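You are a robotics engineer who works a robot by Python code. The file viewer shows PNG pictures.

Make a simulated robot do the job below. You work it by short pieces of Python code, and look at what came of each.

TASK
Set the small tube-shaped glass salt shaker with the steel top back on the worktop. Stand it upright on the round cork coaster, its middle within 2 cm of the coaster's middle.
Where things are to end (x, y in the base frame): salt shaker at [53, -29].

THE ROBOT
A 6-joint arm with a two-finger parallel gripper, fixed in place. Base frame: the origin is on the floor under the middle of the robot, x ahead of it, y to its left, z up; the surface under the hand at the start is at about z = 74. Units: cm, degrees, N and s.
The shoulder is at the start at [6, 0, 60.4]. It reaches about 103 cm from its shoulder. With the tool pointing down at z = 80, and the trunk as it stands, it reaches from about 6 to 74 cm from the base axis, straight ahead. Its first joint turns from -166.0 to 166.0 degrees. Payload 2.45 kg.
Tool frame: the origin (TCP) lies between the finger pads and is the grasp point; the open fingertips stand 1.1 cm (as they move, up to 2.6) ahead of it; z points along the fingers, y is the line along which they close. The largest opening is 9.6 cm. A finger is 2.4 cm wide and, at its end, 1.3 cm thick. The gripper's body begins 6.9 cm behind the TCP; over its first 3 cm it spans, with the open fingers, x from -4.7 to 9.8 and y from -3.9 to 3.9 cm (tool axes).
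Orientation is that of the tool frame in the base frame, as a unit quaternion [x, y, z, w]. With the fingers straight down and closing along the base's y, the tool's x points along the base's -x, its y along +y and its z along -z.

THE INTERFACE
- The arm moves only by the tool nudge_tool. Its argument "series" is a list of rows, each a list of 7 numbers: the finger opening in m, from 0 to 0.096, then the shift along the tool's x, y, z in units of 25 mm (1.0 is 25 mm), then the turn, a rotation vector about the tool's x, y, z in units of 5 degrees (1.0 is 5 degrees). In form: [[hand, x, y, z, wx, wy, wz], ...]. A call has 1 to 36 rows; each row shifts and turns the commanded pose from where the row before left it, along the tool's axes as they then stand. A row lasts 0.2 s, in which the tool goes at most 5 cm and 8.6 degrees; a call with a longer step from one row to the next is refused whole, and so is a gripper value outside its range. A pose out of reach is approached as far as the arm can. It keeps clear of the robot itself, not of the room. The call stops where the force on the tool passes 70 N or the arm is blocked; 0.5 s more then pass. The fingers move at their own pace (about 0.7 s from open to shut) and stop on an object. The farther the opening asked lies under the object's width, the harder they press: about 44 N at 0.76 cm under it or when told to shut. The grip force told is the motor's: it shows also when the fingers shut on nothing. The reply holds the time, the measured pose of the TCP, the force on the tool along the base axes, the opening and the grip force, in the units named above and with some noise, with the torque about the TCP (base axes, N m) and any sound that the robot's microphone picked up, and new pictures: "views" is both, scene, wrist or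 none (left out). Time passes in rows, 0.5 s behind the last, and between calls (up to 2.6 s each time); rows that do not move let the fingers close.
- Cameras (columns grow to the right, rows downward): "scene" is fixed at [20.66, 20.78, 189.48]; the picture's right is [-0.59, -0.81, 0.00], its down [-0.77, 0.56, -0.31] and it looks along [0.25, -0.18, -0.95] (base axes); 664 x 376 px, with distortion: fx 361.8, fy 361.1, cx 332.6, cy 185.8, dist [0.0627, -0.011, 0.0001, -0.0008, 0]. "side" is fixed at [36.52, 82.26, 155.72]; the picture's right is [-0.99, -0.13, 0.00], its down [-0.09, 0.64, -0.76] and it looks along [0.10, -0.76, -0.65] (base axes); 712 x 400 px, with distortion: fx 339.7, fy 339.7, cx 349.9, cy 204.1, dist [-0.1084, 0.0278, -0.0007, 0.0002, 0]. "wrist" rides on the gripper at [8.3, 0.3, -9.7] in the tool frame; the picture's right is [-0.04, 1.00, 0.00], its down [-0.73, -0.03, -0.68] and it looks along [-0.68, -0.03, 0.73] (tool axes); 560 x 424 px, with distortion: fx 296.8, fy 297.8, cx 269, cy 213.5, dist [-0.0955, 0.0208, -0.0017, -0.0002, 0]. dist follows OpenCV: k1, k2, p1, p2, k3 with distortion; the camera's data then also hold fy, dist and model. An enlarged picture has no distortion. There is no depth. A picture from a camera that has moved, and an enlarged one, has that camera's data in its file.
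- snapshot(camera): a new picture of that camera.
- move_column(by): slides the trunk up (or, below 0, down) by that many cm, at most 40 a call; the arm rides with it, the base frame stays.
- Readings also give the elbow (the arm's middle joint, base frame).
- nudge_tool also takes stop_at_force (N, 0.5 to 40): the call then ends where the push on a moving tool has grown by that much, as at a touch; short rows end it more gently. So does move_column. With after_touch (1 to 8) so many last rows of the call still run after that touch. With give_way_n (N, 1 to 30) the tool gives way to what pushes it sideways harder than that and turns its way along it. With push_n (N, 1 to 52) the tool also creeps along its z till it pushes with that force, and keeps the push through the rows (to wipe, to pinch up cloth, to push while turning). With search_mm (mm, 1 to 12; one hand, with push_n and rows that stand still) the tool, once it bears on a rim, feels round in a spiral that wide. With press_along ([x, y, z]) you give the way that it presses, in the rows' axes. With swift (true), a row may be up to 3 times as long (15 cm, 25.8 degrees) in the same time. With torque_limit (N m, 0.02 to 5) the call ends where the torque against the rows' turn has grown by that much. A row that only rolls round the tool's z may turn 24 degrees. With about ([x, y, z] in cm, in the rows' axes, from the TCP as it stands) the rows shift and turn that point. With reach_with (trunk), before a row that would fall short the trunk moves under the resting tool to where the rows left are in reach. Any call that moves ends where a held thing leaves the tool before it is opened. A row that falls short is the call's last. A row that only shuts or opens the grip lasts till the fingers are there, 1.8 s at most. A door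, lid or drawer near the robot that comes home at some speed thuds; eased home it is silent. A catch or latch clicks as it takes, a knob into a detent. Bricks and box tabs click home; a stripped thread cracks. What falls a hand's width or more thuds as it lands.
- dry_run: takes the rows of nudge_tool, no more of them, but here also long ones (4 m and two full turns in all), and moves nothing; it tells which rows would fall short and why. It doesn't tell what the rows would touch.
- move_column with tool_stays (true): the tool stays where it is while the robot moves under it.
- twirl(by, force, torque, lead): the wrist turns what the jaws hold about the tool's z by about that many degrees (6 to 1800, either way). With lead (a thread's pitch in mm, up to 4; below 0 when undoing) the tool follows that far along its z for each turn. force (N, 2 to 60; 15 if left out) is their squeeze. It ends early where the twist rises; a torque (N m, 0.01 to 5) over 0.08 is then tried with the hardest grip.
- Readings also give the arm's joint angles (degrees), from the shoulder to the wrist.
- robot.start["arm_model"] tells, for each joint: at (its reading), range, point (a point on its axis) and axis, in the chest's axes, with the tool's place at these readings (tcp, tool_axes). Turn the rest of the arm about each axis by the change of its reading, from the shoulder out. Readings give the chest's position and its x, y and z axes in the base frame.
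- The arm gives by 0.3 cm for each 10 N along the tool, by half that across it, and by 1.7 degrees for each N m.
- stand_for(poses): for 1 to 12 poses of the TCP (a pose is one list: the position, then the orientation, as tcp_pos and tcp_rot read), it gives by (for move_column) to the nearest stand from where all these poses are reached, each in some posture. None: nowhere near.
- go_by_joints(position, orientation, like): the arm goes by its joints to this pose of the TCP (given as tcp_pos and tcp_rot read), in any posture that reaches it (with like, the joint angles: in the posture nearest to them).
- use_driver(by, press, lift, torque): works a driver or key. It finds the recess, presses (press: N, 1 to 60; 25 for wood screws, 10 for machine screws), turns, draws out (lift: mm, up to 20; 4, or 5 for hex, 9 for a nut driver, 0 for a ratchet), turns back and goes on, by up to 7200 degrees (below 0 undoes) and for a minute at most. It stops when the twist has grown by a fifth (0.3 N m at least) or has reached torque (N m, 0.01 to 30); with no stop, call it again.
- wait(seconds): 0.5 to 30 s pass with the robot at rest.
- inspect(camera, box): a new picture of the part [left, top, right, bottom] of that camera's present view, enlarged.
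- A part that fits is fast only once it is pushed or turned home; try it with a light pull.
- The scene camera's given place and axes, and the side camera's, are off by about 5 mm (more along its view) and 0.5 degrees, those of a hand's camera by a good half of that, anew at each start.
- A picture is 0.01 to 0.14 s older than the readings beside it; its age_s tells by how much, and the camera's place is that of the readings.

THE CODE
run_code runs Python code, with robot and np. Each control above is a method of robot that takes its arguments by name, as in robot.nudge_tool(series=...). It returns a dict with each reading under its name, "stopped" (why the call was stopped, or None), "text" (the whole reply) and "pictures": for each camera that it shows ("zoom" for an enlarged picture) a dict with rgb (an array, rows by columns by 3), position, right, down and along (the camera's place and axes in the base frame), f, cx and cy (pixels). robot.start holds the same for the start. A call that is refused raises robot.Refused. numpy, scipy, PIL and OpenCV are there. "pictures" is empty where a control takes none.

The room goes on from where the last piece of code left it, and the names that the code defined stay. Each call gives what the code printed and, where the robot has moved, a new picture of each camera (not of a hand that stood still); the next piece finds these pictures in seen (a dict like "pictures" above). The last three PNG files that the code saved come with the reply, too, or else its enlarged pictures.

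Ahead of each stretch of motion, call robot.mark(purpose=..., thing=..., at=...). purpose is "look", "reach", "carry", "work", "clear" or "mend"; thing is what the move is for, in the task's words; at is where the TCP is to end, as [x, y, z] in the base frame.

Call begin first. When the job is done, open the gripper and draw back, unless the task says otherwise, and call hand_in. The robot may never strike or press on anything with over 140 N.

Request:
begin()

```text
The code runs in /workdir/runs/start0.
t: 0.0
tcp_pos: [50.19, 34.76, 84.8]
tcp_rot: [0.0, 1.0, 0.0, 0.0]
ft_force: [0.5, 0.7, -0.6]
torque: [0.0, 0.01, -0.01]
width: 9.61
grasp_force: 0.0
joint angles: [-38.1, 21.1, 0.0, 61.2, 0.0, 97.7, 38.1]
elbow: [20.65, 11.68, 97.83]
trunk travel left (down, up): [-13.9, 1.1]
chest position: [-0.05, -0.01, 60.31]
chest axes: [[1.0, 0.0, -0.0001], [0.0, 1.0, -0.0002], [0.0001, 0.0002, 1.0]]
at 0 s; pictures: scene, wrist, side
```

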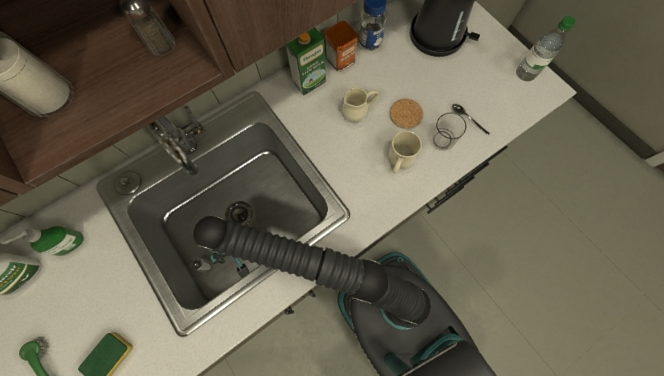

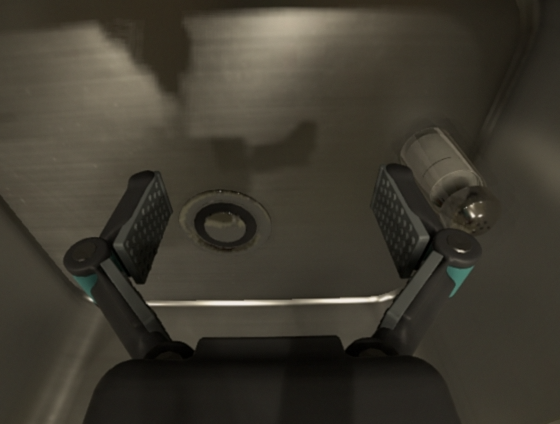

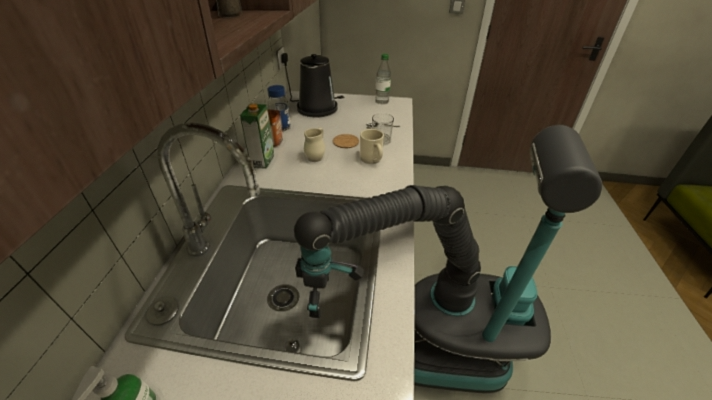

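```python
import numpy as np, cv2
from PIL import Image
print(robot.start.keys())
for k,v in robot.start['pictures'].items():
    print(k,{a:b for a,b in v.items() if a!='rgb'})
print(robot.start['arm_model'])
r1=robot.inspect(camera='wrist',box=[380,100,540,260])
r2=robot.inspect(camera='side',box=[250,290,350,380])
r3=robot.inspect(camera='scene',box=[170,220,270,300])
for r in (r1,r2,r3):
    print({a:b for a,b in r['pictures']['zoom'].items() if a!='rgb'}, r['pictures']['zoom']['rgb'].shape)
```

```text
dict_keys(['stopped', 'text', 't', 'tcp_pos', 'tcp_rot', 'ft_force', 'torque', 'width', 'grasp_force', 'joint angles', 'elbow', 'trunk travel left (down, up)', 'chest position', 'chest axes', 'pictures', 'arm_model'])
scene {'position': array([ 20.66,  20.78, 189.48]), 'right': array([-0.591 , -0.8067,  0.    ]), 'down': array([-0.7666,  0.5616, -0.3112]), 'along': array([ 0.251 , -0.1839, -0.9503]), 'f': 361.8, 'cx': 332.6, 'cy': 185.8, 'fy': 361.1, 'dist': array([ 0.0627, -0.011 ,  0.0001, -0.0008,  0.    ]), 'model': 'radial', 'age_s': 0.094}
wrist {'position': array([41.97, 35.1 , 94.49]), 'right': array([ 0.0395,  0.9992, -0.0015]), 'down': array([ 0.7339, -0.028 ,  0.6787]), 'along': array([ 0.6781, -0.0279, -0.7344]), 'f': 296.8, 'cx': 269.0, 'cy': 213.5, 'fy': 297.8, 'dist': array([-0.0955,  0.0208, -0.0017, -0.0002,  0.    ]), 'model': 'radial', 'age_s': 0.091}
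side {'position': array([ 36.52,  82.26, 155.72]), 'right': array([-0.9909, -0.1343,  0.    ]), 'down': array([-0.0868,  0.6405, -0.763 ]), 'along': array([ 0.1025, -0.7561, -0.6464]), 'f': 339.7, 'cx': 349.9, 'cy': 204.1, 'fy': 339.7, 'dist': array([-0.1084,  0.0278, -0.0007,  0.0002,  0.    ]), 'model': 'radial', 'age_s': 0.063}
{'at': [-38.12, 21.09, 0.0, 61.18, 0.0, 97.73, 38.12], 'range': [[-164.0, 164.0], [-84.0, 118.0], [0.0, 0.0], [2.0, 147.0], [-164.0, 164.0], [-115.0, 115.0], [-172.0, 172.0]], 'point': [[6.0, -0.01, -17.49], [6.0, -0.01, 0.01], [9.53, 2.76, 11.65], [20.71, 11.53, 37.38], [29.87, 18.71, 43.01], [50.22, 34.68, 46.52], [50.22, 34.68, 39.52]], 'axis': [[0.0001, 0.0002, -1.0], [-0.6173, 0.7867, 0.0001], [0.0, 0.0, 0.0], [-0.6173, 0.7867, 0.0001], [0.7796, 0.6117, 0.1347], [-0.6173, 0.7867, 0.0001], [0.0001, 0.0002, -1.0]], 'slides': [False, False, False, False, False, False, False], 'tcp': [50.22, 34.68, 24.36], 'tool_axes': [[-1.0, 0.0, -0.0001], [0.0, 1.0, 0.0002], [0.0001, 0.0002, -1.0]]}
{'position': array([41.97, 35.1 , 94.49]), 'right': array([ 0.0395,  0.9992, -0.0015]), 'down': array([ 0.7339, -0.028 ,  0.6787]), 'along': array([ 0.6781, -0.0279, -0.7344]), 'f': 719.4, 'cx': -214.2, 'cy': 296.9, 'age_s': 0.091} (420, 560, 3)
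{'position': array([ 36.52,  82.26, 155.72]), 'right': array([-0.9909, -0.1343,  0.    ]), 'down': array([-0.0868,  0.6405, -0.763 ]), 'along': array([ 0.1025, -0.7561, -0.6464]), 'f': 1400.5, 'cx': 570.0, 'cy': -357.1, 'age_s': 0.063} (398, 712, 3)
{'position': array([ 20.66,  20.78, 189.48]), 'right': array([-0.591 , -0.8067,  0.    ]), 'down': array([-0.7666,  0.5616, -0.3112]), 'along': array([ 0.251 , -0.1839, -0.9503]), 'f': 1710.1, 'cx': 857.7, 'cy': -160.0, 'age_s': 0.094} (377, 664, 3)
at 0 s; pictures: 002_zoom.png, 003_zoom.png, 004_zoom.png
```

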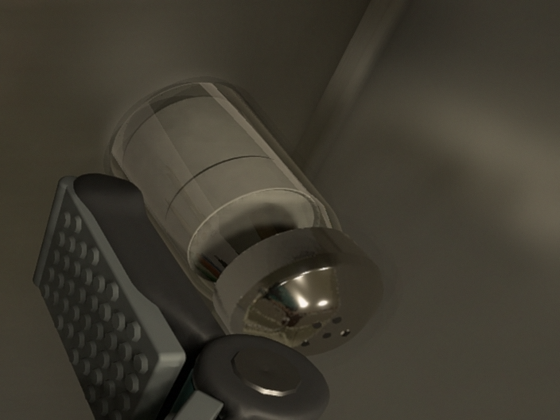

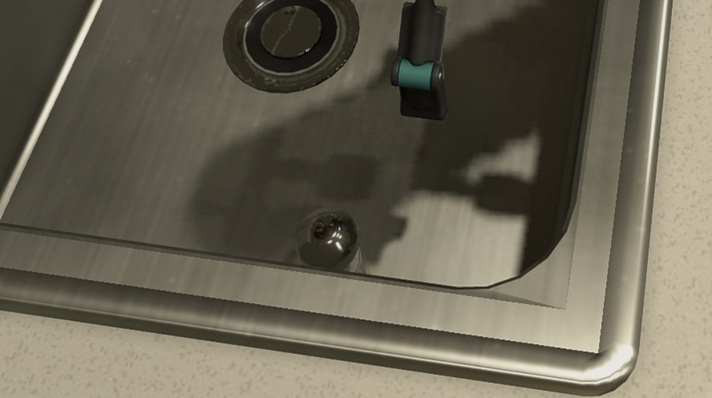

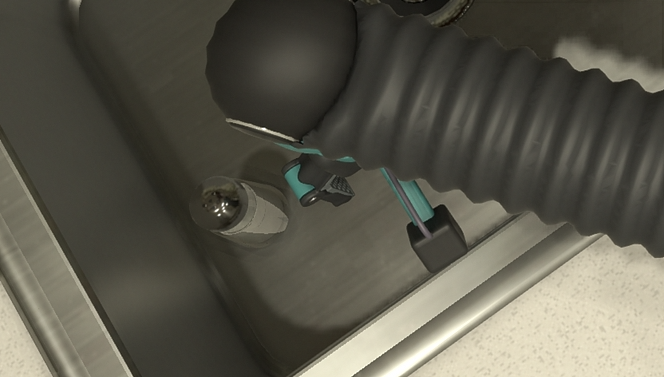

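```python
def ray(c,u,v):
    if 'dist' in c:
        K=np.array([[c['f'],0,c['cx']],[0,c.get('fy',c['f']),c['cy']],[0,0,1.]])
        p=cv2.undistortPoints(np.array([[[u,v]]],float),K,np.array(c['dist'],float))[0,0]
    else:
        p=((u-c['cx'])/c['f'],(v-c['cy'])/c['f'])
    d=np.array(c['right'])*p[0]+np.array(c['down'])*p[1]+np.array(c['along'])
    return np.array(c['position'],float),d/np.linalg.norm(d)
def proj(c,P):
    q=np.array(P,float)-c['position']
    x,y,z=q@c['right'],q@c['down'],q@c['along']
    x/=z;y/=z
    if 'dist' in c:
        k1,k2,p1,p2,k3=c['dist'];r2=x*x+y*y
        s=1+k1*r2+k2*r2*r2+k3*r2**3
        x,y=x*s+2*p1*x*y+p2*(r2+2*x*x),y*s+p1*(r2+2*y*y)+2*p2*x*y
    return np.array([c['f']*x+c['cx'],c.get('fy',c['f'])*y+c['cy']])
def tri(*rs):
    A=np.zeros((3,3));b=np.zeros(3)
    for o,d in rs:
        M=np.eye(3)-np.outer(d,d);A+=M;b+=M@o
    P=np.linalg.solve(A,b)
    return P,[round(float(np.linalg.norm(np.cross(P-o,d))),2) for o,d in rs]
def onz(c,u,v,z):
    o,d=ray(c,u,v);return o+d*(z-o[2])/d[2]
W0=r1['pictures']['zoom'];S0=r2['pictures']['zoom'];C0=r3['pictures']['zoom']
print(tri(ray(W0,327,332),ray(S0,324,226),ray(C0,211,203)))
print(tri(ray(W0,300,290),ray(S0,330,238),ray(C0,219,205)))
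r4=robot.inspect(camera='scene',box=[320,60,500,190])
r5=robot.inspect(camera='side',box=[280,90,420,180])
r6=robot.inspect(camera='scene',box=[90,0,230,110])
```

```text
(array([54.14543998, 46.67831785, 82.6548181 ]), [0.42, 0.66, 0.89])
(array([54.04760645, 46.66615515, 81.35221427]), [0.43, 0.58, 0.84])
at 0 s; pictures: 005_zoom.png, 006_zoom.png, 007_zoom.png
```

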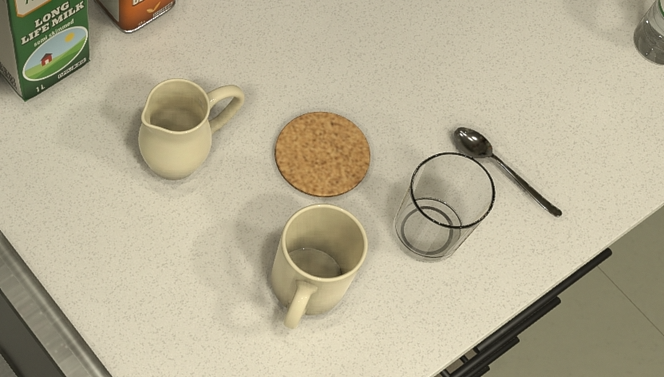

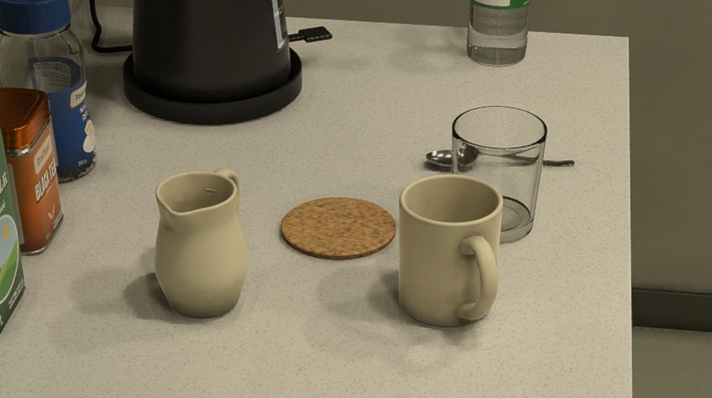

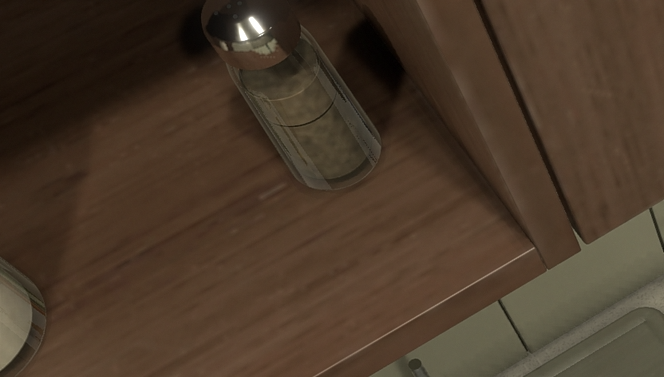

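```python
C1=r4['pictures']['zoom'];S1=r5['pictures']['zoom']
print('coaster',tri(ray(C1,322.5,153.5),ray(S1,338,226)))
print('mug rim',tri(ray(C1,325,243),ray(S1,451,199)))
print('glass rim',tri(ray(C1,452,190),ray(S1,500,127)))
print('jug rim',tri(ray(C1,178,105),ray(S1,196,192)))
r7=robot.inspect(camera='scene',box=[0,0,200,130])
r8=robot.inspect(camera='scene',box=[80,80,360,345])
r9=robot.inspect(camera='side',box=[110,110,420,390])
```

```text
coaster (array([ 52.86481256, -30.43132226,  90.69484731]), [0.51, 0.51])
mug rim (array([ 42.48487917, -19.8363717 ,  99.87585552]), [0.44, 0.44])
glass rim (array([ 39.55632608, -33.16872207,  99.67371591]), [0.35, 0.35])
jug rim (array([ 62.11066229, -17.56239126, 100.22835288]), [0.44, 0.44])
at 0 s; pictures: 008_zoom.png, 009_zoom.png, 010_zoom.png
```

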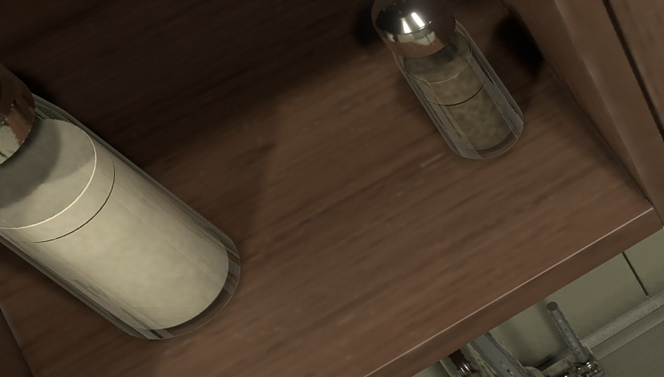

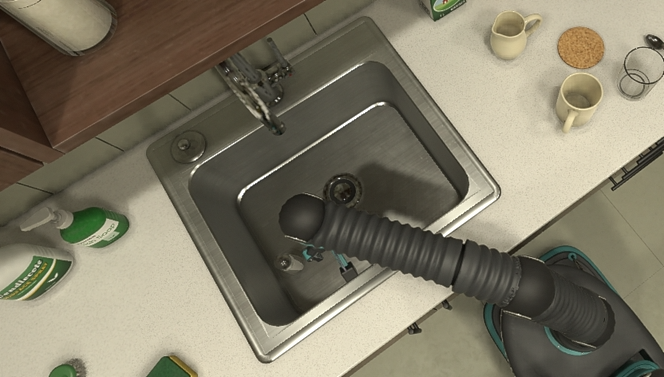

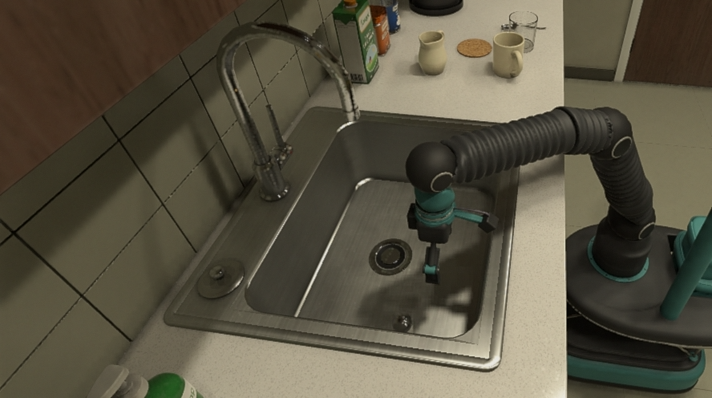

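```python
C2=r8['pictures']['zoom'];S2=r9['pictures']['zoom']
print('drain',tri(ray(C2,344,189),ray(S2,390,257),ray(robot.start['pictures']['wrist'],225,222)))
print('tap tip',tri(ray(C2,279,130),ray(S2,354,118)))
print('plug',tri(ray(C2,186,146),ray(S2,218,273)))
print('corner front left',tri(ray(C2,264,362),ray(S2,497,369)))
print('corner back left',tri(ray(C2,146,150),ray(S2,164,322)))
print('corner back right',tri(ray(C2,369,16),ray(S2,309,107)))
for nm,p in dict(l1=(190,200),l2=(225,260),l3=(255,312),f1=(295,320),f2=(460,205),b1=(205,160),b2=(355,67),r1=(392,75),r2=(468,180)).items():
    print(nm,onz(C2,*p,90.5).round(1))
for p in [(255,310),(350,323),(440,337),(478,315),(492,200)]:
    print(p,onz(S2,*p,90.5).round(1))
a=robot.inspect(camera='scene',box=[150,200,290,330])
b=robot.inspect(camera='side',box=[270,200,400,330])
c=robot.inspect(camera='wrist',box=[300,0,560,260])
```

```text
drain (array([62.97642382, 29.01561163, 72.28757112]), [0.95, 0.31, 0.74])
tap tip (array([ 63.6755728 ,  29.23556243, 110.71727921]), [0.41, 0.41])
plug (array([82.58407757, 48.12404276, 91.62949968]), [0.93, 0.93])
corner front left (array([37.54461521, 55.6506121 , 89.28151029]), [0.1, 0.1])
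corner back left (array([87.86603031, 55.73115738, 89.26868786]), [0.73, 0.73])
corner back right (array([87.95158255,  2.00513662, 89.57239911]), [1.24, 1.24])
l1 [71.6 52.6 90.5]
l2 [57.3 52.5 90.5]
l3 [45.7 52.4 90.5]
f1 [40.2 47.2 90.5]
f2 [39.7 10.7 90.5]
b1 [77.3 46.5 90.5]
b2 [77.1 11.3 90.5]
r1 [70.9  6.  90.5]
r2 [42.9  6.5 90.5]
(255, 310) [75.3 52.5 90.5]
(350, 323) [60.1 52.6 90.5]
(440, 337) [46.3 52.8 90.5]
(478, 315) [41.3 48.7 90.5]
(492, 200) [41.8 25.7 90.5]
at 0 s; pictures: 011_zoom.png, 012_zoom.png, 013_zoom.png
```

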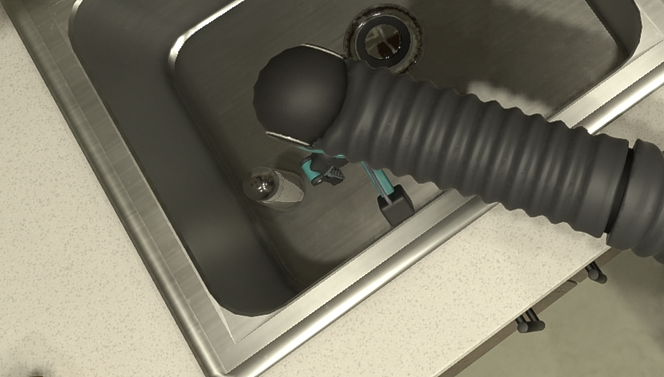

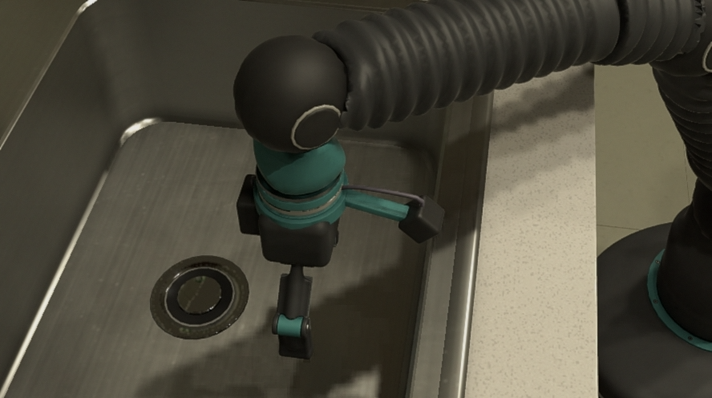

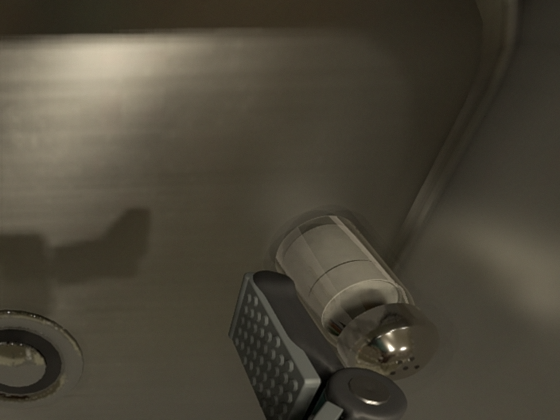

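```python
from scipy.spatial.transform import Rotation as Rot
P0=robot.start['pictures'];Wc=P0['wrist']
R0=Rot.from_quat(robot.start['tcp_rot']).as_matrix();T0=np.array(robot.start['tcp_pos'])
def on_toolx(c,u,v,x,R=R0,T=T0):
    o,d=ray(c,u,v);o=R.T@(o-T);d=R.T@d
    return o+d*(x-o[0])/d[0]
for p in [(88,255),(457,245),(64,262),(481,250),(158,172),(386,165),(135,175),(408,167),(114,243),(432,236),(135,358),(415,353)]:
    print(p,on_toolx(Wc,*p,1.2).round(2))
W1=c['pictures']['zoom']
for p in [(20,36),(300,30),(490,80),(450,160),(415,230),(400,265)]:
    print('floor edge',p,onz(W1,*p,73.6).round(1))
for p in [(414,380),(414,250),(413,100)]:
    print('edge side',onz(P0['side'],*p,90).round(1))
for p in [(200,376),(430,205),(576,94)]:
    print('edge scene',onz(P0['scene'],*p,90).round(1))
print('cupboard corner',tri(ray(P0['scene'],235,72),ray(P0['side'],217,78)))
def save(img,name,g=1.0,s=1):
    im=(255*(img/255.)**g).astype(np.uint8)
    im=cv2.resize(im,None,fx=s,fy=s,interpolation=cv2.INTER_CUBIC)
    Image.fromarray(im).save(name)
z=robot.inspect(camera='wrist',box=[385,115,515,245]);W2=z['pictures']['zoom']
save(W2['rgb'],'w2.png',0.6,2)
z=robot.inspect(camera='scene',box=[180,240,240,285]);C3=z['pictures']['zoom']
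save(C3['rgb'],'c3.png',0.6,1.5)
z=robot.inspect(camera='side',box=[380,170,520,330]);S3=z['pictures']['zoom']
save(S3['rgb'],'s3.png',0.6,1.5)
```

```text
(88, 255) [ 1.2  -5.8  -3.83]
(457, 245) [ 1.2   5.95 -3.79]
(64, 262) [ 1.2  -6.51 -4.11]
(481, 250) [ 1.2   6.63 -4.03]
(158, 172) [ 1.2  -4.72  0.72]
(386, 165) [1.2  4.97 0.7 ]
(135, 175) [ 1.2  -5.7   0.57]
(408, 167) [1.2  5.85 0.51]
(114, 243) [ 1.2  -5.1  -3.32]
(432, 236) [ 1.2   5.3  -3.37]
(135, 358) [ 1.2  -3.15 -7.04]
(415, 353) [ 1.2   3.48 -7.03]
floor edge (20, 36) [44.5 32.6 73.6]
floor edge (300, 30) [44.8 43.6 73.6]
floor edge (490, 80) [46.8 52.1 73.6]
floor edge (450, 160) [50.1 52.2 73.6]
floor edge (415, 230) [53.7 52.3 73.6]
floor edge (400, 265) [55.9 52.5 73.6]
edge side [28.  54.9 90. ]
edge side [28.  21.4 90. ]
edge side [ 27.4 -75.1  90. ]
edge scene [26.8 56.  90. ]
edge scene [ 26.  -17.3  90. ]
edge scene [ 26.7 -76.2  90. ]
cupboard corner (array([ 73.08656106,  10.84848802, 127.04408578]), [4.13, 4.13])
at 0 s; pictures: w2.png, c3.png, s3.png
```

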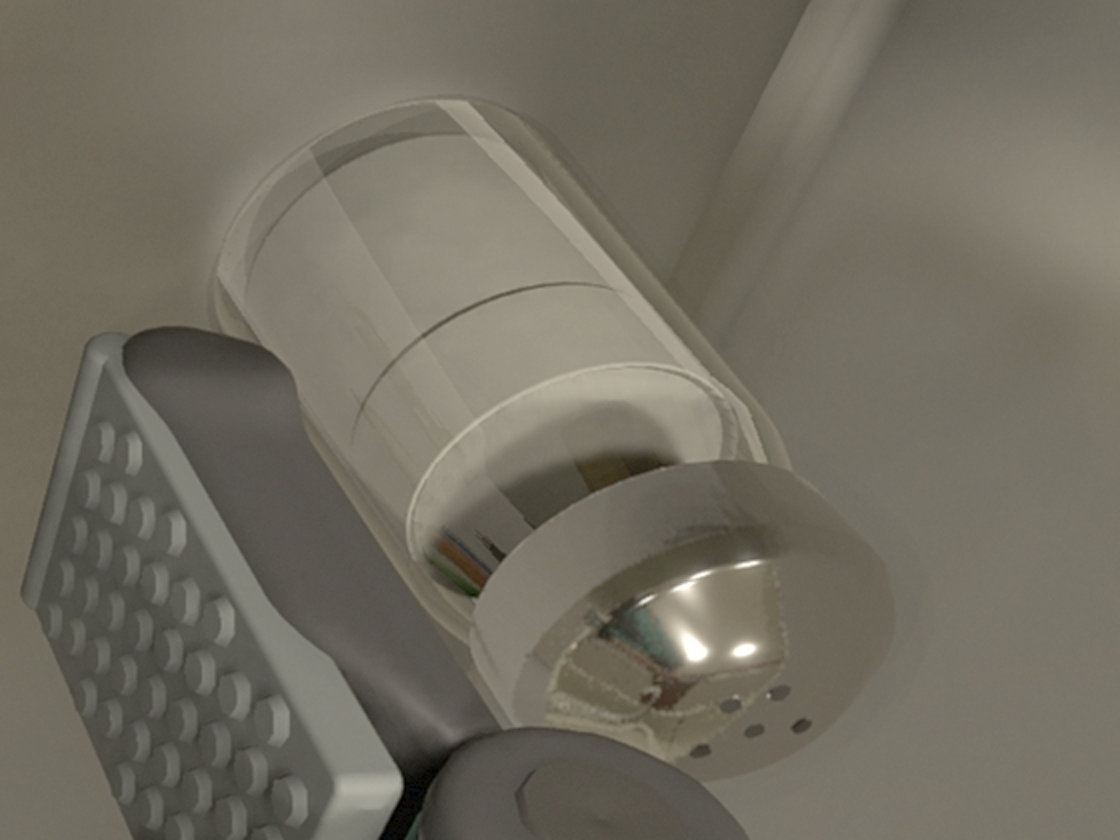

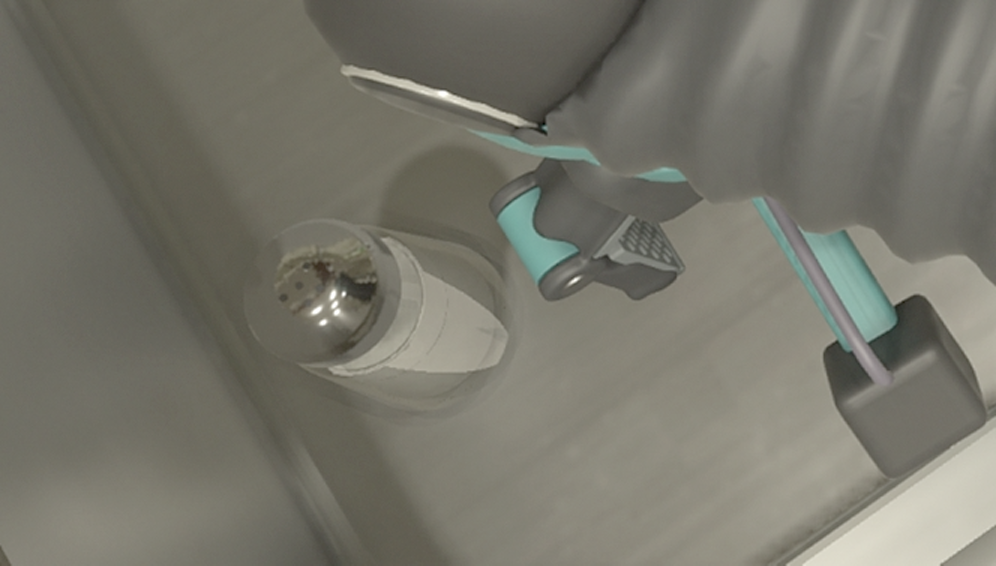

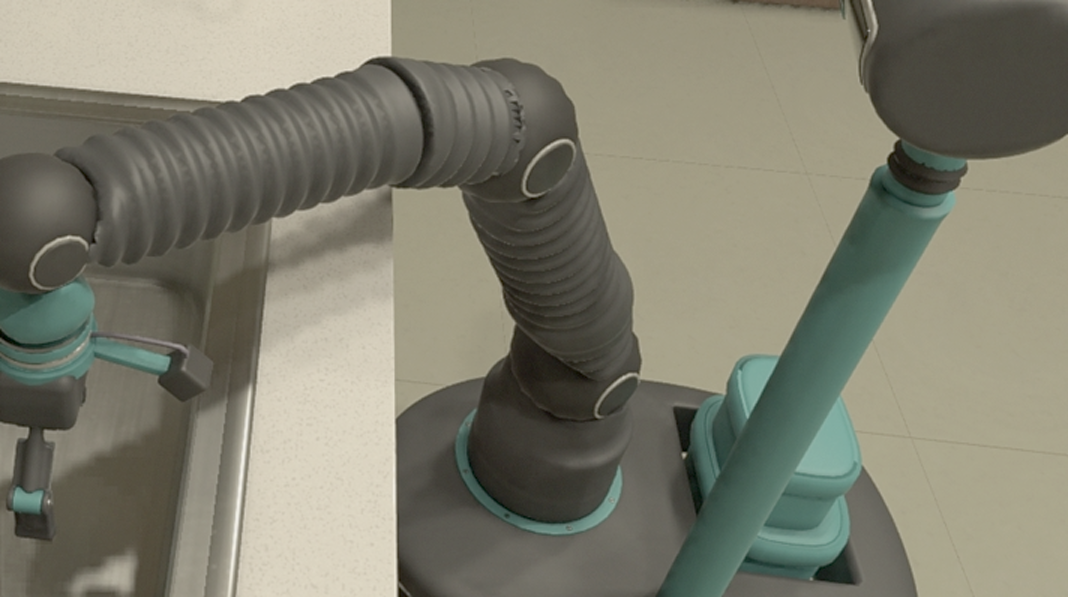

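```python
print(tri(ray(W2,753/2,731/2),ray(C3,297/1.5,286/1.5)))
print(tri(ray(W2,753/2,731/2),ray(S0,324,226)))
print(tri(ray(C3,297/1.5,286/1.5),ray(S0,324,226)))
def circ(cx,cy,z,r,n=72):
    t=np.linspace(0,2*np.pi,n);return np.c_[cx+r*np.cos(t),cy+r*np.sin(t),np.full(n,z)]
def overlay(c,curves,name,g=0.6,s=2):
    im=(255*(c['rgb']/255.)**g).astype(np.uint8)
    im=np.ascontiguousarray(cv2.resize(im,None,fx=s,fy=s,interpolation=cv2.INTER_CUBIC))
    for cu in curves:
        pts=np.array([(proj(c,p)+0.5)*s-0.5 for p in cu]).astype(np.int32)
        cv2.polylines(im,[pts],False,(255,0,0),1)
    Image.fromarray(im).save(name)
from scipy.optimize import least_squares
# silhouette points in W2 (2x)
sideL=[(222,325),(305,430),(370,530),(420,595)];sideR=[(560,140),(650,255),(740,380),(780,440)]
bot=[(215,275),(250,200),(310,145),(380,108),(450,95),(510,108)]
capb=[(475,605),(520,540),(600,490),(720,460),(800,478)]
def res(p,z0=73.6):
    cx,cy,r,zc,rc,zt=p;o=[]
    for u,v in sideL+sideR:
        O,d=ray(W2,u/2,v/2);n=np.array([-d[1],d[0]])/np.hypot(d[0],d[1])
        o.append(abs(n@(np.array([cx,cy])-O[:2]))-r)
    for u,v in bot:
        P=onz(W2,u/2,v/2,z0);o.append(np.hypot(P[0]-cx,P[1]-cy)-r*0.97)
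    for u,v in capb:
        P=onz(W2,u/2,v/2,zc);o.append(np.hypot(P[0]-cx,P[1]-cy)-rc)
    P=onz(W2,753/2,731/2,zt);o+=list(P[:2]-[cx,cy])
    return o
for z0 in (73,73.6,74.2):
    f=least_squares(res,[54.1,46.7,2,80.5,1.9,82.7],kwargs=dict(z0=z0));print(z0,f.x.round(2),np.abs(f.fun).max().round(2))
```

```text
(array([53.1021622 , 45.75764686, 84.12086929]), [0.07, 0.07])
(array([54.58049534, 47.1230431 , 82.83628386]), [0.13, 0.13])
(array([54.56708709, 46.38550837, 81.25188016]), [0.51, 0.51])
73 [54.96 47.68  2.01 80.21  1.69 82.32] 0.25
73.6 [54.59 47.33  1.96 80.61  1.64 82.66] 0.24
74.2 [54.23 46.98  1.9  81.    1.59 83.  ] 0.24
at 0 s; pictures: none, as the robot has not moved
```

```python
kn=T0+R0@np.array([1.3,5.87,-3.8]);kn2=T0+R0@np.array([0,5.87,-3.8])
print(proj(C3,kn)*1.5,'seen (568,281)');print(proj(S0,kn2),'seen (418,74)')
def corr(c,P,uv):
    o,d=ray(c,*uv);e=(P-o);e/=np.linalg.norm(e)
    return Rot.from_rotvec(np.cross(d,e)).as_matrix()
Qc=corr(C3,kn,(568/1.5,281/1.5));Qs=corr(S0,kn2,(418,74))
print(np.degrees(Rot.from_matrix(Qc).as_rotvec()),np.degrees(Rot.from_matrix(Qs).as_rotvec()))
def fix(c,Q):
    c=dict(c)
    for k in('right','down','along'):c[k]=Q@c[k]
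    return c
print('top',tri(ray(W2,753/2,731/2),ray(fix(C3,Qc),297/1.5,286/1.5),ray(fix(S0,Qs),324,226)))
print('top',tri(ray(fix(C3,Qc),297/1.5,286/1.5),ray(fix(S0,Qs),324,226)))
print('coaster',tri(ray(fix(C1,Qc),322.5,153.5),ray(fix(S1,Qs),338,226)))
print('drain',tri(ray(fix(C2,Qc),344,189),ray(fix(S2,Qs),390,257),ray(Wc,225,222)))
print('mug rim',tri(ray(fix(C1,Qc),325,243),ray(fix(S1,Qs),451,199)))
print('glass rim',tri(ray(fix(C1,Qc),452,190),ray(fix(S1,Qs),500,127)))
print('jug rim',tri(ray(fix(C1,Qc),178,105),ray(fix(S1,Qs),196,192)))
print('corner front left',tri(ray(fix(C2,Qc),264,362),ray(fix(S2,Qs),497,369)))
print('tap tip',tri(ray(fix(C2,Qc),279,130),ray(fix(S2,Qs),354,118)))
for p in [(225,260),(295,320),(460,205),(468,180)]: print(onz(fix(C2,Qc),*p,90.3).round(1))
print(onz(fix(S2,Qs),350,323,90.3))
print('edge',onz(fix(P0['side'],Qs),414,250,90),onz(fix(P0['scene'],Qc),430,205,90))
for p in [(20,190),(120,132),(235,72)]:
    print([onz(fix(P0['scene'],Qc),*p,z).round(1) for z in (135,140,145)])
for p in [(2,258),(110,165),(217,78),(290,20)]:
    print([onz(fix(P0['side'],Qs),*p,z).round(1) for z in (135,140,145)])
```

```text
[524.22878652 283.61334553] seen (568,281)
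[423.92123424  71.91593938] seen (418,74)
[ 0.40437454 -0.26311622  0.06138617] [-0.1014009   0.17528925 -0.1293719 ]
top (array([54.22707619, 46.91865205, 82.97273658]), [0.05, 0.16, 0.13])
top (array([54.26153043, 46.88856044, 82.8125641 ]), [0.14, 0.14])
coaster (array([ 52.50939716, -28.87271462,  91.95334252]), [0.14, 0.14])
drain (array([62.63648145, 29.44429053, 73.13372706]), [0.27, 0.12, 0.36])
mug rim (array([ 42.31627398, -18.58505889, 100.88072725]), [0.11, 0.11])
glass rim (array([ 39.3989588 , -31.61173937, 100.77042113]), [0.02, 0.02])
jug rim (array([ 61.69157409, -16.38623018, 101.20332673]), [0.1, 0.1])
corner front left (array([37.51794871, 56.02594449, 90.70970666]), [0.16, 0.16])
tap tip (array([ 63.39170387,  29.74938214, 111.42811507]), [0.06, 0.06])
[57.9 53.4 90.3]
[40.7 48.1 90.3]
[40.2 11.4 90.3]
[43.4  7.2 90.3]
[59.91231444 52.3031464  90.3       ]
edge [27.63136186 21.19279694 90.        ] [ 26.4886818  -16.54248813  90.        ]
[array([ 63.1,  49.5, 135. ]), array([ 59.2,  46.9, 140. ]), array([ 55.3,  44.3, 145. ])]
[array([ 63.4,  33.2, 135. ]), array([ 59.5,  32.1, 140. ]), array([ 55.6,  30.9, 145. ])]
[array([ 62.4,  12. , 135. ]), array([ 58.5,  12.8, 140. ]), array([ 54.7,  13.6, 145. ])]
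[array([ 68.4,  69.2, 135. ]), array([ 60.7,  72.3, 140. ]), array([ 53. ,  75.5, 145. ])]
[array([ 68.2,  54.8, 135. ]), array([ 60.5,  61.4, 140. ]), array([ 52.9,  68. , 145. ])]
[array([ 67.6,  26.8, 135. ]), array([ 60.1,  40.2, 140. ]), array([ 52.6,  53.6, 145. ])]
[array([ 67.8, -21.6, 135. ]), array([ 60.3,   3.5, 140. ]), array([ 52.7,  28.5, 145. ])]
at 0 s; pictures: none, as the robot has not moved
```

```python
am=robot.start['arm_model'];q0=np.array(am['at']);AX=np.array(am['axis']);PT=np.array(am['point']);CH=np.array(robot.start['chest position'])
def fk(q):
    R=np.eye(3);t=np.zeros(3);pts=[]
    for i in range(7):
        pts.append(R@PT[i]+t+CH)
        if i==2: continue
        Ri=Rot.from_rotvec(AX[i]/np.linalg.norm(AX[i])*np.radians(q[i]-q0[i])).as_matrix()
        t=R@(PT[i]-Ri@PT[i])+t;R=R@Ri
    return R@np.array(am['tcp'])+t+CH,R@np.array(am['tool_axes']).T,np.array(pts)
idx=[0,1,3,4,5,6];lo=np.array(am['range'])[idx,0];hi=np.array(am['range'])[idx,1]
def ik(P,R,qi):
    def f(x):
        q=np.zeros(7);q[idx]=x;p,r,_=fk(q)
        return np.r_[p-P,20*Rot.from_matrix(r@R.T).as_rotvec()]
    s=least_squares(f,np.clip(np.array(qi)[idx],lo+.01,hi-.01),bounds=(lo,hi));q=np.zeros(7);q[idx]=s.x
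    return q,np.abs(s.fun).max()
def ori(psi,lean):
    a,l=np.radians([psi,lean]);h=np.array([np.cos(a),np.sin(a),0]);u=np.array([0,0,1.])
    z=-(u*np.cos(l)+h*np.sin(l));x=h*np.cos(l)-u*np.sin(l)
    return np.c_[x,np.cross(z,x),z]
def d_counter(p): # distance to the worktop's front block, x 27..40, z<91
    return np.hypot(max(27-p[0],p[0]-40,0),max(p[2]-91,0))
def armclear(q):
    _,_,pt=fk(q);s=np.linspace(0,1,25)[:,None]
    up=min(d_counter(p) for p in pt[1]+s*(pt[3]-pt[1]))
    fo=min(d_counter(p) for p in pt[4]+s*(pt[5]-pt[4]))
    return round(up,1),round(fo,1)
print('start',armclear(q0))
G=np.array([54.23,46.92,79.3])
for lean in (15,20,25,28):
  for psi in (235,242,250):
    q,e=ik(G,ori(psi,lean),q0);print(lean,psi,q.round(0),round(e,2),armclear(q),fk(q)[2][3].round(1))
for psi in (90,100,110):
  for P in ([52.8,-29,96.8],[52.8,-29,101],[52.2,-17.5,105]):
    q,e=ik(np.array(P),ori(psi,25),[30,20,0,50,0,80,0]);print(psi,P,q.round(0),round(e,2),armclear(q))
print('f',S3['f'],np.linalg.norm(np.array([14,6,80])-S3['position']))
# camera housing corners
print(tri(ray(fix(C3,Qc),905/1.5,385/1.5),ray(fix(S3,Qs),187/1.5,373/1.5)))
```

```text
start (np.float64(8.4), np.float64(12.3))
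15 235 [-43.  29.   0.  58.   3.  78. -12.] 0.0 (np.float64(5.2), np.float64(8.4)) [23.1 16.1 94.8]
15 242 [-43.  29.   0.  58.   5.  79. -20.] 0.0 (np.float64(4.8), np.float64(8.3)) [23.5 16.1 94.7]
15 250 [-42.  30.   0.  57.   7.  80. -29.] 0.0 (np.float64(4.3), np.float64(8.2)) [23.9 16.1 94.4]
20 235 [-43.  25.   0.  65.   4.  70. -13.] 0.0 (np.float64(6.9), np.float64(9.1)) [21.7 14.6 96.1]
20 242 [-42.  26.   0.  64.   7.  71. -21.] 0.0 (np.float64(6.5), np.float64(9.0)) [22.1 14.6 96. ]
20 250 [-41.  27.   0.  63.  10.  73. -30.] 0.0 (np.float64(5.9), np.float64(8.8)) [22.7 14.6 95.7]
25 235 [-42.  23.   0.  70.   6.  63. -14.] 0.0 (np.float64(8.4), np.float64(8.9)) [20.4 13.2 97.2]
25 242 [-41.  23.   0.  69.   9.  64. -23.] 0.0 (np.float64(7.9), np.float64(8.9)) [20.9 13.2 97. ]
25 250 [-40.  24.   0.  68.  13.  67. -33.] 0.0 (np.float64(7.2), np.float64(8.9)) [21.6 13.2 96.7]
28 235 [-42.  21.   0.  73.   7.  58. -15.] 0.0 (np.float64(9.2), np.float64(8.7)) [19.7 12.5 97.8]
28 242 [-41.  21.   0.  73.  11.  60. -24.] 0.0 (np.float64(8.7), np.float64(8.7)) [20.2 12.4 97.6]
28 250 [-40.  22.   0.  71.  15.  63. -34.] 0.0 (np.float64(7.9), np.float64(8.7)) [21.  12.5 97.2]
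90 [52.8, -29, 96.8] [ 23.  18.   0.  49. -23. 101.  60.] 0.0 (np.float64(8.0), np.float64(16.0))
90 [52.8, -29, 101] [ 23.  25.   0.  31. -25. 112.  56.] 0.0 (np.float64(4.0), np.float64(15.5))
90 [52.2, -17.5, 105] [ 10.  18.   0.  36. -28. 115.  65.] 0.82 (np.float64(7.2), np.float64(18.0))
100 [52.8, -29, 96.8] [ 24.  15.   0.  53. -21.  96.  51.] 0.0 (np.float64(9.7), np.float64(16.5))
100 [52.8, -29, 101] [ 24.  21.   0.  38. -21. 106.  48.] 0.0 (np.float64(6.5), np.float64(16.5))
100 [52.2, -17.5, 105] [ 10.  19.   0.  34. -26. 115.  56.] 0.15 (np.float64(7.0), np.float64(18.1))
110 [52.8, -29, 96.8] [ 25.  13.   0.  57. -17.  92.  42.] 0.0 (np.float64(11.1), np.float64(16.9))
110 [52.8, -29, 101] [ 25.  18.   0.  42. -18. 101.  39.] 0.0 (np.float64(8.3), np.float64(17.2))
110 [52.2, -17.5, 105] [ 11.  16.   0.  38. -23. 111.  48.] 0.0 (np.float64(8.6), np.float64(18.7))
f 811.7 109.80098542362906
(array([41.11300479, 34.8303309 , 95.45656356]), [0.03, 0.03])
at 0 s; pictures: none, as the robot has not moved
```

```python
from scipy.interpolate import CubicSpline, PchipInterpolator
def rows_from(poses,hands):
    out=[]
    for (p0,r0),(p1,r1),h in zip(poses[:-1],poses[1:],hands):
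        out.append([float(h)/100,*(r0.T@(p1-p0)/2.5).tolist(),*(np.degrees(Rot.from_matrix(r0.T@r1).as_rotvec())/5).tolist()])
    return out
def ease(n):
    t=np.linspace(0,1,n+1);return 0.5-0.5*np.cos(np.pi*t)
def hand_pts(w):
    ext=2.6*np.sqrt(1-(w/11.0)**2)*0.6  # extra reach of the tips as they close
    ext=np.interp(w,[0,4,6.6,9.6],[1.5,1.35,0.95,0])
    pts=[]
    for s in(-1,1):
        for x in(-1.3,1.3):
            for y,z in((w/2,1.1+ext),(w/2+1.3,1.1+ext),(w/2,-1+ext),(w/2,-3.3+ext),(w/2+1.9,-3.9+ext),(w/2+1.6,-1+ext)):
                pts.append([x,s*y,z])
    for x in(-4.7,0,4):
        for y in(-3.9,3.9):
            for z in(-6.9,-10,-14): pts.append([x,y,z])
    cam=np.array([9.1,0.1,-10.66]);al=np.array([-.68,0,.73]);dn=np.array([-.73,0,-.68])
    for a in(-1.6,1.6):
        for b in(-2.2,2.2):
            for y in(-2,2): pts.append(cam+a*al+b*dn+[0,y,0])
    return np.array(pts,float)
def d_cyl(P,c,r,z1):
    return np.hypot(np.maximum(np.hypot(P[:,0]-c[0],P[:,1]-c[1])-r,0),np.maximum(P[:,2]-z1,0)).min()
def d_sink(P):
    inn=np.minimum.reduce([P[:,0]-42,76-P[:,0],52.1-P[:,1],P[:,1]-8])
    up=P[:,2]-91
    d=np.where(inn>0,np.minimum(np.hypot(inn,np.maximum(up,0)),P[:,2]-74.1),up)
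    return d.min()
OBS=dict(mug=((42.3,-18.8),4.3,101),jug=((61.8,-16.6),4.2,101.2),glass=((39.4,-31.8),4.2,101))
LEAN=30;PSI=242
def report(poses,hands,held=None,shaker=False,qi=q0):
    q=qi
    for (p,r),w in zip(poses[1:],hands):
        q,e=ik(p,r,q);H=hand_pts(w)@r.T+p
        s=f"{p.round(1)} q{q[idx].round(0)} e{e:.1f} arm{tuple(map(float,armclear(q)))} sink{d_sink(H):.1f} "
        s+=' '.join(f"{k}{d_cyl(H,*v):.1f}" for k,v in OBS.items() if d_cyl(H,*v)<8)
        if shaker: s+=f" shk{d_cyl(H,G,1.9,83):.1f}"
        if held is not None:
            B=circ(p[0],p[1],p[2]-held,1.9,16);s+=f" | held sink{d_sink(B):.1f} "+' '.join(f"{k}{d_cyl(B,*v):.1f}" for k,v in OBS.items() if d_cyl(B,*v)<8)
        print(s)
    return q
RG=ori(PSI,LEAN)
hdir=np.array([np.cos(np.radians(PSI)),np.sin(np.radians(PSI)),0])
PRE=G+5.5*hdir+[0,0,4.2]
s=ease(13)
app=[(T0+(PRE-T0)*t+np.array([0,0,0.6*np.sin(np.pi*t)]),ori(180+(PSI-180)*t,LEAN*t)) for t in s]
hands=np.interp(s[1:],[0,0.8,1],[9.6,6.8,6.8])
q=report(app,hands,shaker=True)
fin=[(PRE+(G-PRE)*t,RG) for t in ease(7)]
q=report(fin,[6.8]*7,shaker=True,qi=q)
rows=rows_from(app,hands)
print(np.abs(np.array(rows)[:,4:]).max(),np.linalg.norm(np.array(rows)[:,4:],axis=1).max()*5)
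print(robot.dry_run(series=rows+rows_from(fin,[6.8]*7))['text'])
way=np.array([[*G,PSI],[53.9,46.3,83,PSI],[51.5,39,92,232],[49.5,25,101,205],[49.5,8,105.5,165],[51.2,-8,106.5,128],[52.2,-18,105.3,110],[52.7,-26.5,102,100],[52.8,-29,99.5,98]])
def path(way,n):
    d=np.r_[0,np.cumsum(np.sqrt((np.diff(way[:,:3],axis=0)**2).sum(1)+(np.diff(way[:,3])*0.45)**2))]
    f=PchipInterpolator(d,way);t=np.linspace(0,1,n+1)
    v=np.minimum(1,np.minimum(np.linspace(0,1,n+2)[1:-1],1-np.linspace(0,1,n+2)[1:-1])/0.22);v=np.sin(v*np.pi/2)
    u=np.r_[0,np.cumsum(v)]/v.sum()
    return [(w[:3],ori(w[3],LEAN)) for w in f(u*d[-1])]
car=path(way,32)
q2=report(car,[3.8]*32,held=5.2,qi=q)
q3=report([car[-1],(np.array([52.8,-29,96.8]),ori(98,LEAN))],[6.8],held=5.2,qi=q2)
rr=np.array(rows_from(car,[3.3]*32));print(np.linalg.norm(rr[:,1:4],axis=1).max()*2.5,np.linalg.norm(rr[:,4:],axis=1).max()*5)
```

```text
[50.2 34.9 84.8] q[-38.  21.  61.  -0.  98.  37.] e0.0 arm(8.4, 12.3) sink1.7  shk4.7
[50.3 35.2 84.8] q[-39.  21.  61.  -1.  96.  35.] e0.0 arm(8.6, 12.4) sink1.5  shk4.6
[50.4 35.7 84.9] q[-40.  20.  62.  -2.  94.  32.] e0.0 arm(9.0, 12.5) sink1.2  shk4.3
[50.5 36.3 84.9] q[-40.  20.  63.  -3.  91.  27.] e0.0 arm(9.6, 12.7) sink0.8  shk4.1
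[50.7 37.1 84.9] q[-41.  18.  65.  -3.  87.  21.] e0.0 arm(10.3, 12.9) sink0.2  shk3.9
[50.8 38.  84.8] q[-41.  17.  68.  -3.  82.  14.] e0.0 arm(11.0, 13.0) sink-0.6  shk3.7
[51.  38.9 84.7] q[-42.  16.  70.  -2.  77.   7.] e0.0 arm(11.7, 13.1) sink-1.5  shk3.6
[51.2 39.7 84.4] q[-41.  15.  73.   0.  72.  -1.] e0.0 arm(12.2, 13.2) sink-2.4  shk3.3
[51.3 40.5 84.2] q[-41.  14.  75.   3.  68.  -9.] e0.0 arm(12.5, 13.0) sink-3.3  shk3.1
[51.5 41.1 83.9] q[-40.  13.  77.   7.  64. -16.] e0.0 arm(12.7, 12.8) sink-3.0  shk2.9
[51.6 41.6 83.7] q[-39.  13.  78.  10.  62. -22.] e0.0 arm(12.7, 12.3) sink-3.8  shk2.9
[51.6 42.  83.5] q[-39.  13.  79.  12.  61. -26.] e0.0 arm(12.6, 12.1) sink0.4  shk2.9
[51.6 42.1 83.5] q[-39.  13.  79.  13.  61. -27.] e0.0 arm(12.6, 12.0) sink0.6  shk2.9
[51.8 42.3 83.3] q[-39.  13.  79.  13.  61. -27.] e0.0 arm(12.4, 11.8) sink0.7  shk2.7
[52.1 43.  82.7] q[-39.  14.  78.  13.  60. -27.] e0.0 arm(12.0, 11.3) sink1.1  shk2.2
[52.7 44.  81.9] q[-39.  16.  77.  13.  59. -26.] e0.0 arm(11.3, 10.6) sink1.6  shk1.7
[53.2 45.  80.9] q[-40.  18.  76.  13.  59. -26.] e0.0 arm(10.5, 9.8) sink2.2  shk1.5
[53.7 46.  80.1] q[-40.  19.  76.  13.  58. -26.] e0.0 arm(9.8, 9.1) sink2.0  shk1.5
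[54.1 46.7 79.5] q[-41.  20.  75.  12.  57. -25.] e0.0 arm(9.3, 8.7) sink1.3  shk1.5
[54.2 46.9 79.3] q[-41.  20.  75.  12.  57. -25.] e0.0 arm(9.2, 8.5) sink1.1  shk1.5
1.443965074821021 8.301051981808133
every row is in reach
[54.2 46.8 80.2] q[-41.  20.  73.  12.  59. -25.] e0.0 arm(9.2, 9.1) sink1.7  | held sink0.9 
[54.  46.6 81.9] q[-41.  20.  71.  12.  61. -25.] e0.0 arm(9.4, 10.4) sink2.0  | held sink2.6 
[53.7 45.9 84.1] q[-40.  19.  69.  12.  64. -24.] e0.0 arm(9.7, 11.6) sink2.6  | held sink4.3 
[53.2 44.5 86.5] q[-40.  18.  68.  11.  66. -22.] e0.0 arm(10.5, 12.7) sink1.7  | held sink5.7 
[52.4 42.2 89.1] q[-39.  15.  68.   9.  69. -19.] e0.0 arm(11.8, 14.0) sink1.2  | held sink8.0 
[51.6 39.5 91.5] q[-38.  12.  68.   8.  71. -15.] e0.0 arm(13.1, 15.4) sink2.7  | held sink7.8 
[51.1 37.  93.7] q[-37.  10.  68.   6.  73. -12.] e0.0 arm(14.2, 16.6) sink4.9  | held sink7.2 
[50.5 34.3 95.8] q[-36.   7.  68.   4.  75.  -8.] e0.0 arm(15.2, 17.8) sink6.7  | held sink6.7 
[50.1 31.5 97.7] q[-35.   5.  67.   2.  78.  -3.] e0.0 arm(16.1, 18.9) sink7.3  | held sink6.4 
[49.7 28.7 99.3] q[-33.   4.  66.  -0.  80.   1.] e0.0 arm(16.8, 19.9) sink8.2  | held sink6.6 
[ 49.5  25.9 100.7] q[-32.   2.  66.  -3.  82.   5.] e0.0 arm(17.5, 20.7) sink9.2  | held sink7.2 
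[ 49.5  23.1 101.7] q[-30.   1.  65.  -5.  84.   8.] e0.0 arm(17.9, 21.2) sink10.2  | held sink7.9 
[ 49.5  20.4 102.7] q[-28.   0.  65.  -7.  86.  12.] e0.0 arm(18.3, 21.7) sink11.2  | held sink8.6 
[ 49.5  17.7 103.5] q[-26.  -0.  64.  -9.  88.  16.] e0.0 arm(18.5, 22.1) sink11.7  | held sink9.2 
[ 49.5  14.9 104.3] q[-24.  -1.  63. -11.  90.  20.] e0.0 arm(18.6, 22.4) sink11.1  | held sink9.5 
[ 49.5  12.2 104.9] q[-22.  -1.  62. -13.  92.  23.] e0.0 arm(18.7, 22.6) sink11.1  | held sink9.0 
[ 49.5   9.4 105.3] q[-20.  -1.  61. -15.  93.  27.] e0.0 arm(18.7, 22.7) sink11.6  | held sink9.1 
[ 49.5   6.7 105.6] q[-17.  -1.  60. -17.  95.  30.] e0.0 arm(18.6, 22.7) sink11.9  | held sink9.4 
[ 49.7   3.9 105.9] q[-14.  -0.  59. -18.  96.  33.] e0.0 arm(18.2, 22.6) sink12.1  | held sink9.7 
[ 50.    1.2 106.1] q[-11.   1.  58. -20.  98.  36.] e0.0 arm(17.6, 22.3) sink12.3  | held sink9.9 
[ 50.4  -1.6 106.3] q[ -8.   2.  56. -22. 100.  38.] e0.0 arm(16.7, 21.9) sink12.5  | held sink10.1 
[ 50.8  -4.4 106.4] q[ -5.   4.  53. -23. 101.  41.] e0.0 arm(15.7, 21.4) sink12.7  | held sink10.2 
[ 51.1  -7.3 106.5] q[ -2.   6.  51. -24. 103.  43.] e0.0 arm(14.6, 20.9) sink12.7 mug7.6 | held sink10.3 
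[ 51.4 -10.3 106.4] q[  1.   8.  48. -25. 104.  45.] e0.0 arm(13.4, 20.4) sink12.6 mug5.7 jug5.9 | held sink10.2 mug6.3 jug6.0
[ 51.8 -13.4 106.1] q[  5.  10.  46. -26. 105.  47.] e0.0 arm(12.1, 19.8) sink12.3 mug4.1 jug4.2 | held sink9.9 mug4.7 jug4.4
[ 52.1 -16.6 105.6] q[  9.  12.  44. -27. 106.  48.] e0.0 arm(10.9, 19.3) sink11.8 mug3.2 jug3.0 | held sink9.4 mug3.8 jug3.6
[ 52.3 -19.8 104.9] q[ 12.  14.  42. -27. 106.  49.] e0.0 arm(9.7, 18.8) sink11.1 mug3.2 jug2.8 | held sink8.7 mug3.9 jug3.9
[ 52.5 -22.9 103.8] q[ 15.  16.  42. -27. 105.  50.] e0.0 arm(8.9, 18.2) sink10.1 mug3.9 jug3.8 | held sink7.6 mug4.8 jug5.1
[ 52.7 -25.4 102.6] q[ 18.  17.  43. -27. 103.  51.] e0.0 arm(8.6, 17.7) sink8.8 mug4.8 jug5.0 glass6.9 | held sink6.4 mug6.1 jug6.6
[ 52.7 -27.3 101.4] q[ 20.  17.  45. -26. 101.  52.] e0.0 arm(8.6, 17.3) sink7.6 mug4.0 jug5.1 glass6.3 | held sink5.2 mug7.2 jug7.9 glass8.0
[ 52.8 -28.4 100.2] q[ 21.  16.  48. -26.  99.  53.] e0.0 arm(8.9, 17.0) sink6.4 mug3.2 jug4.5 glass6.0 | held sink4.0 glass7.7
[ 52.8 -29.   99.5] q[ 22.  16.  49. -26.  98.  53.] e0.0 arm(9.1, 16.9) sink5.7 mug2.9 jug4.3 glass5.9 | held sink3.3 glass7.6
[ 52.8 -29.   96.8] q[ 22.  14.  57. -26.  93.  55.] e0.0 arm(10.6, 16.6) sink3.4 mug2.6 jug3.7 glass4.3 | held sink0.6 glass7.6
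3.695038337825854 6.6588898856553245
at 0 s; pictures: scene, wrist, side
```

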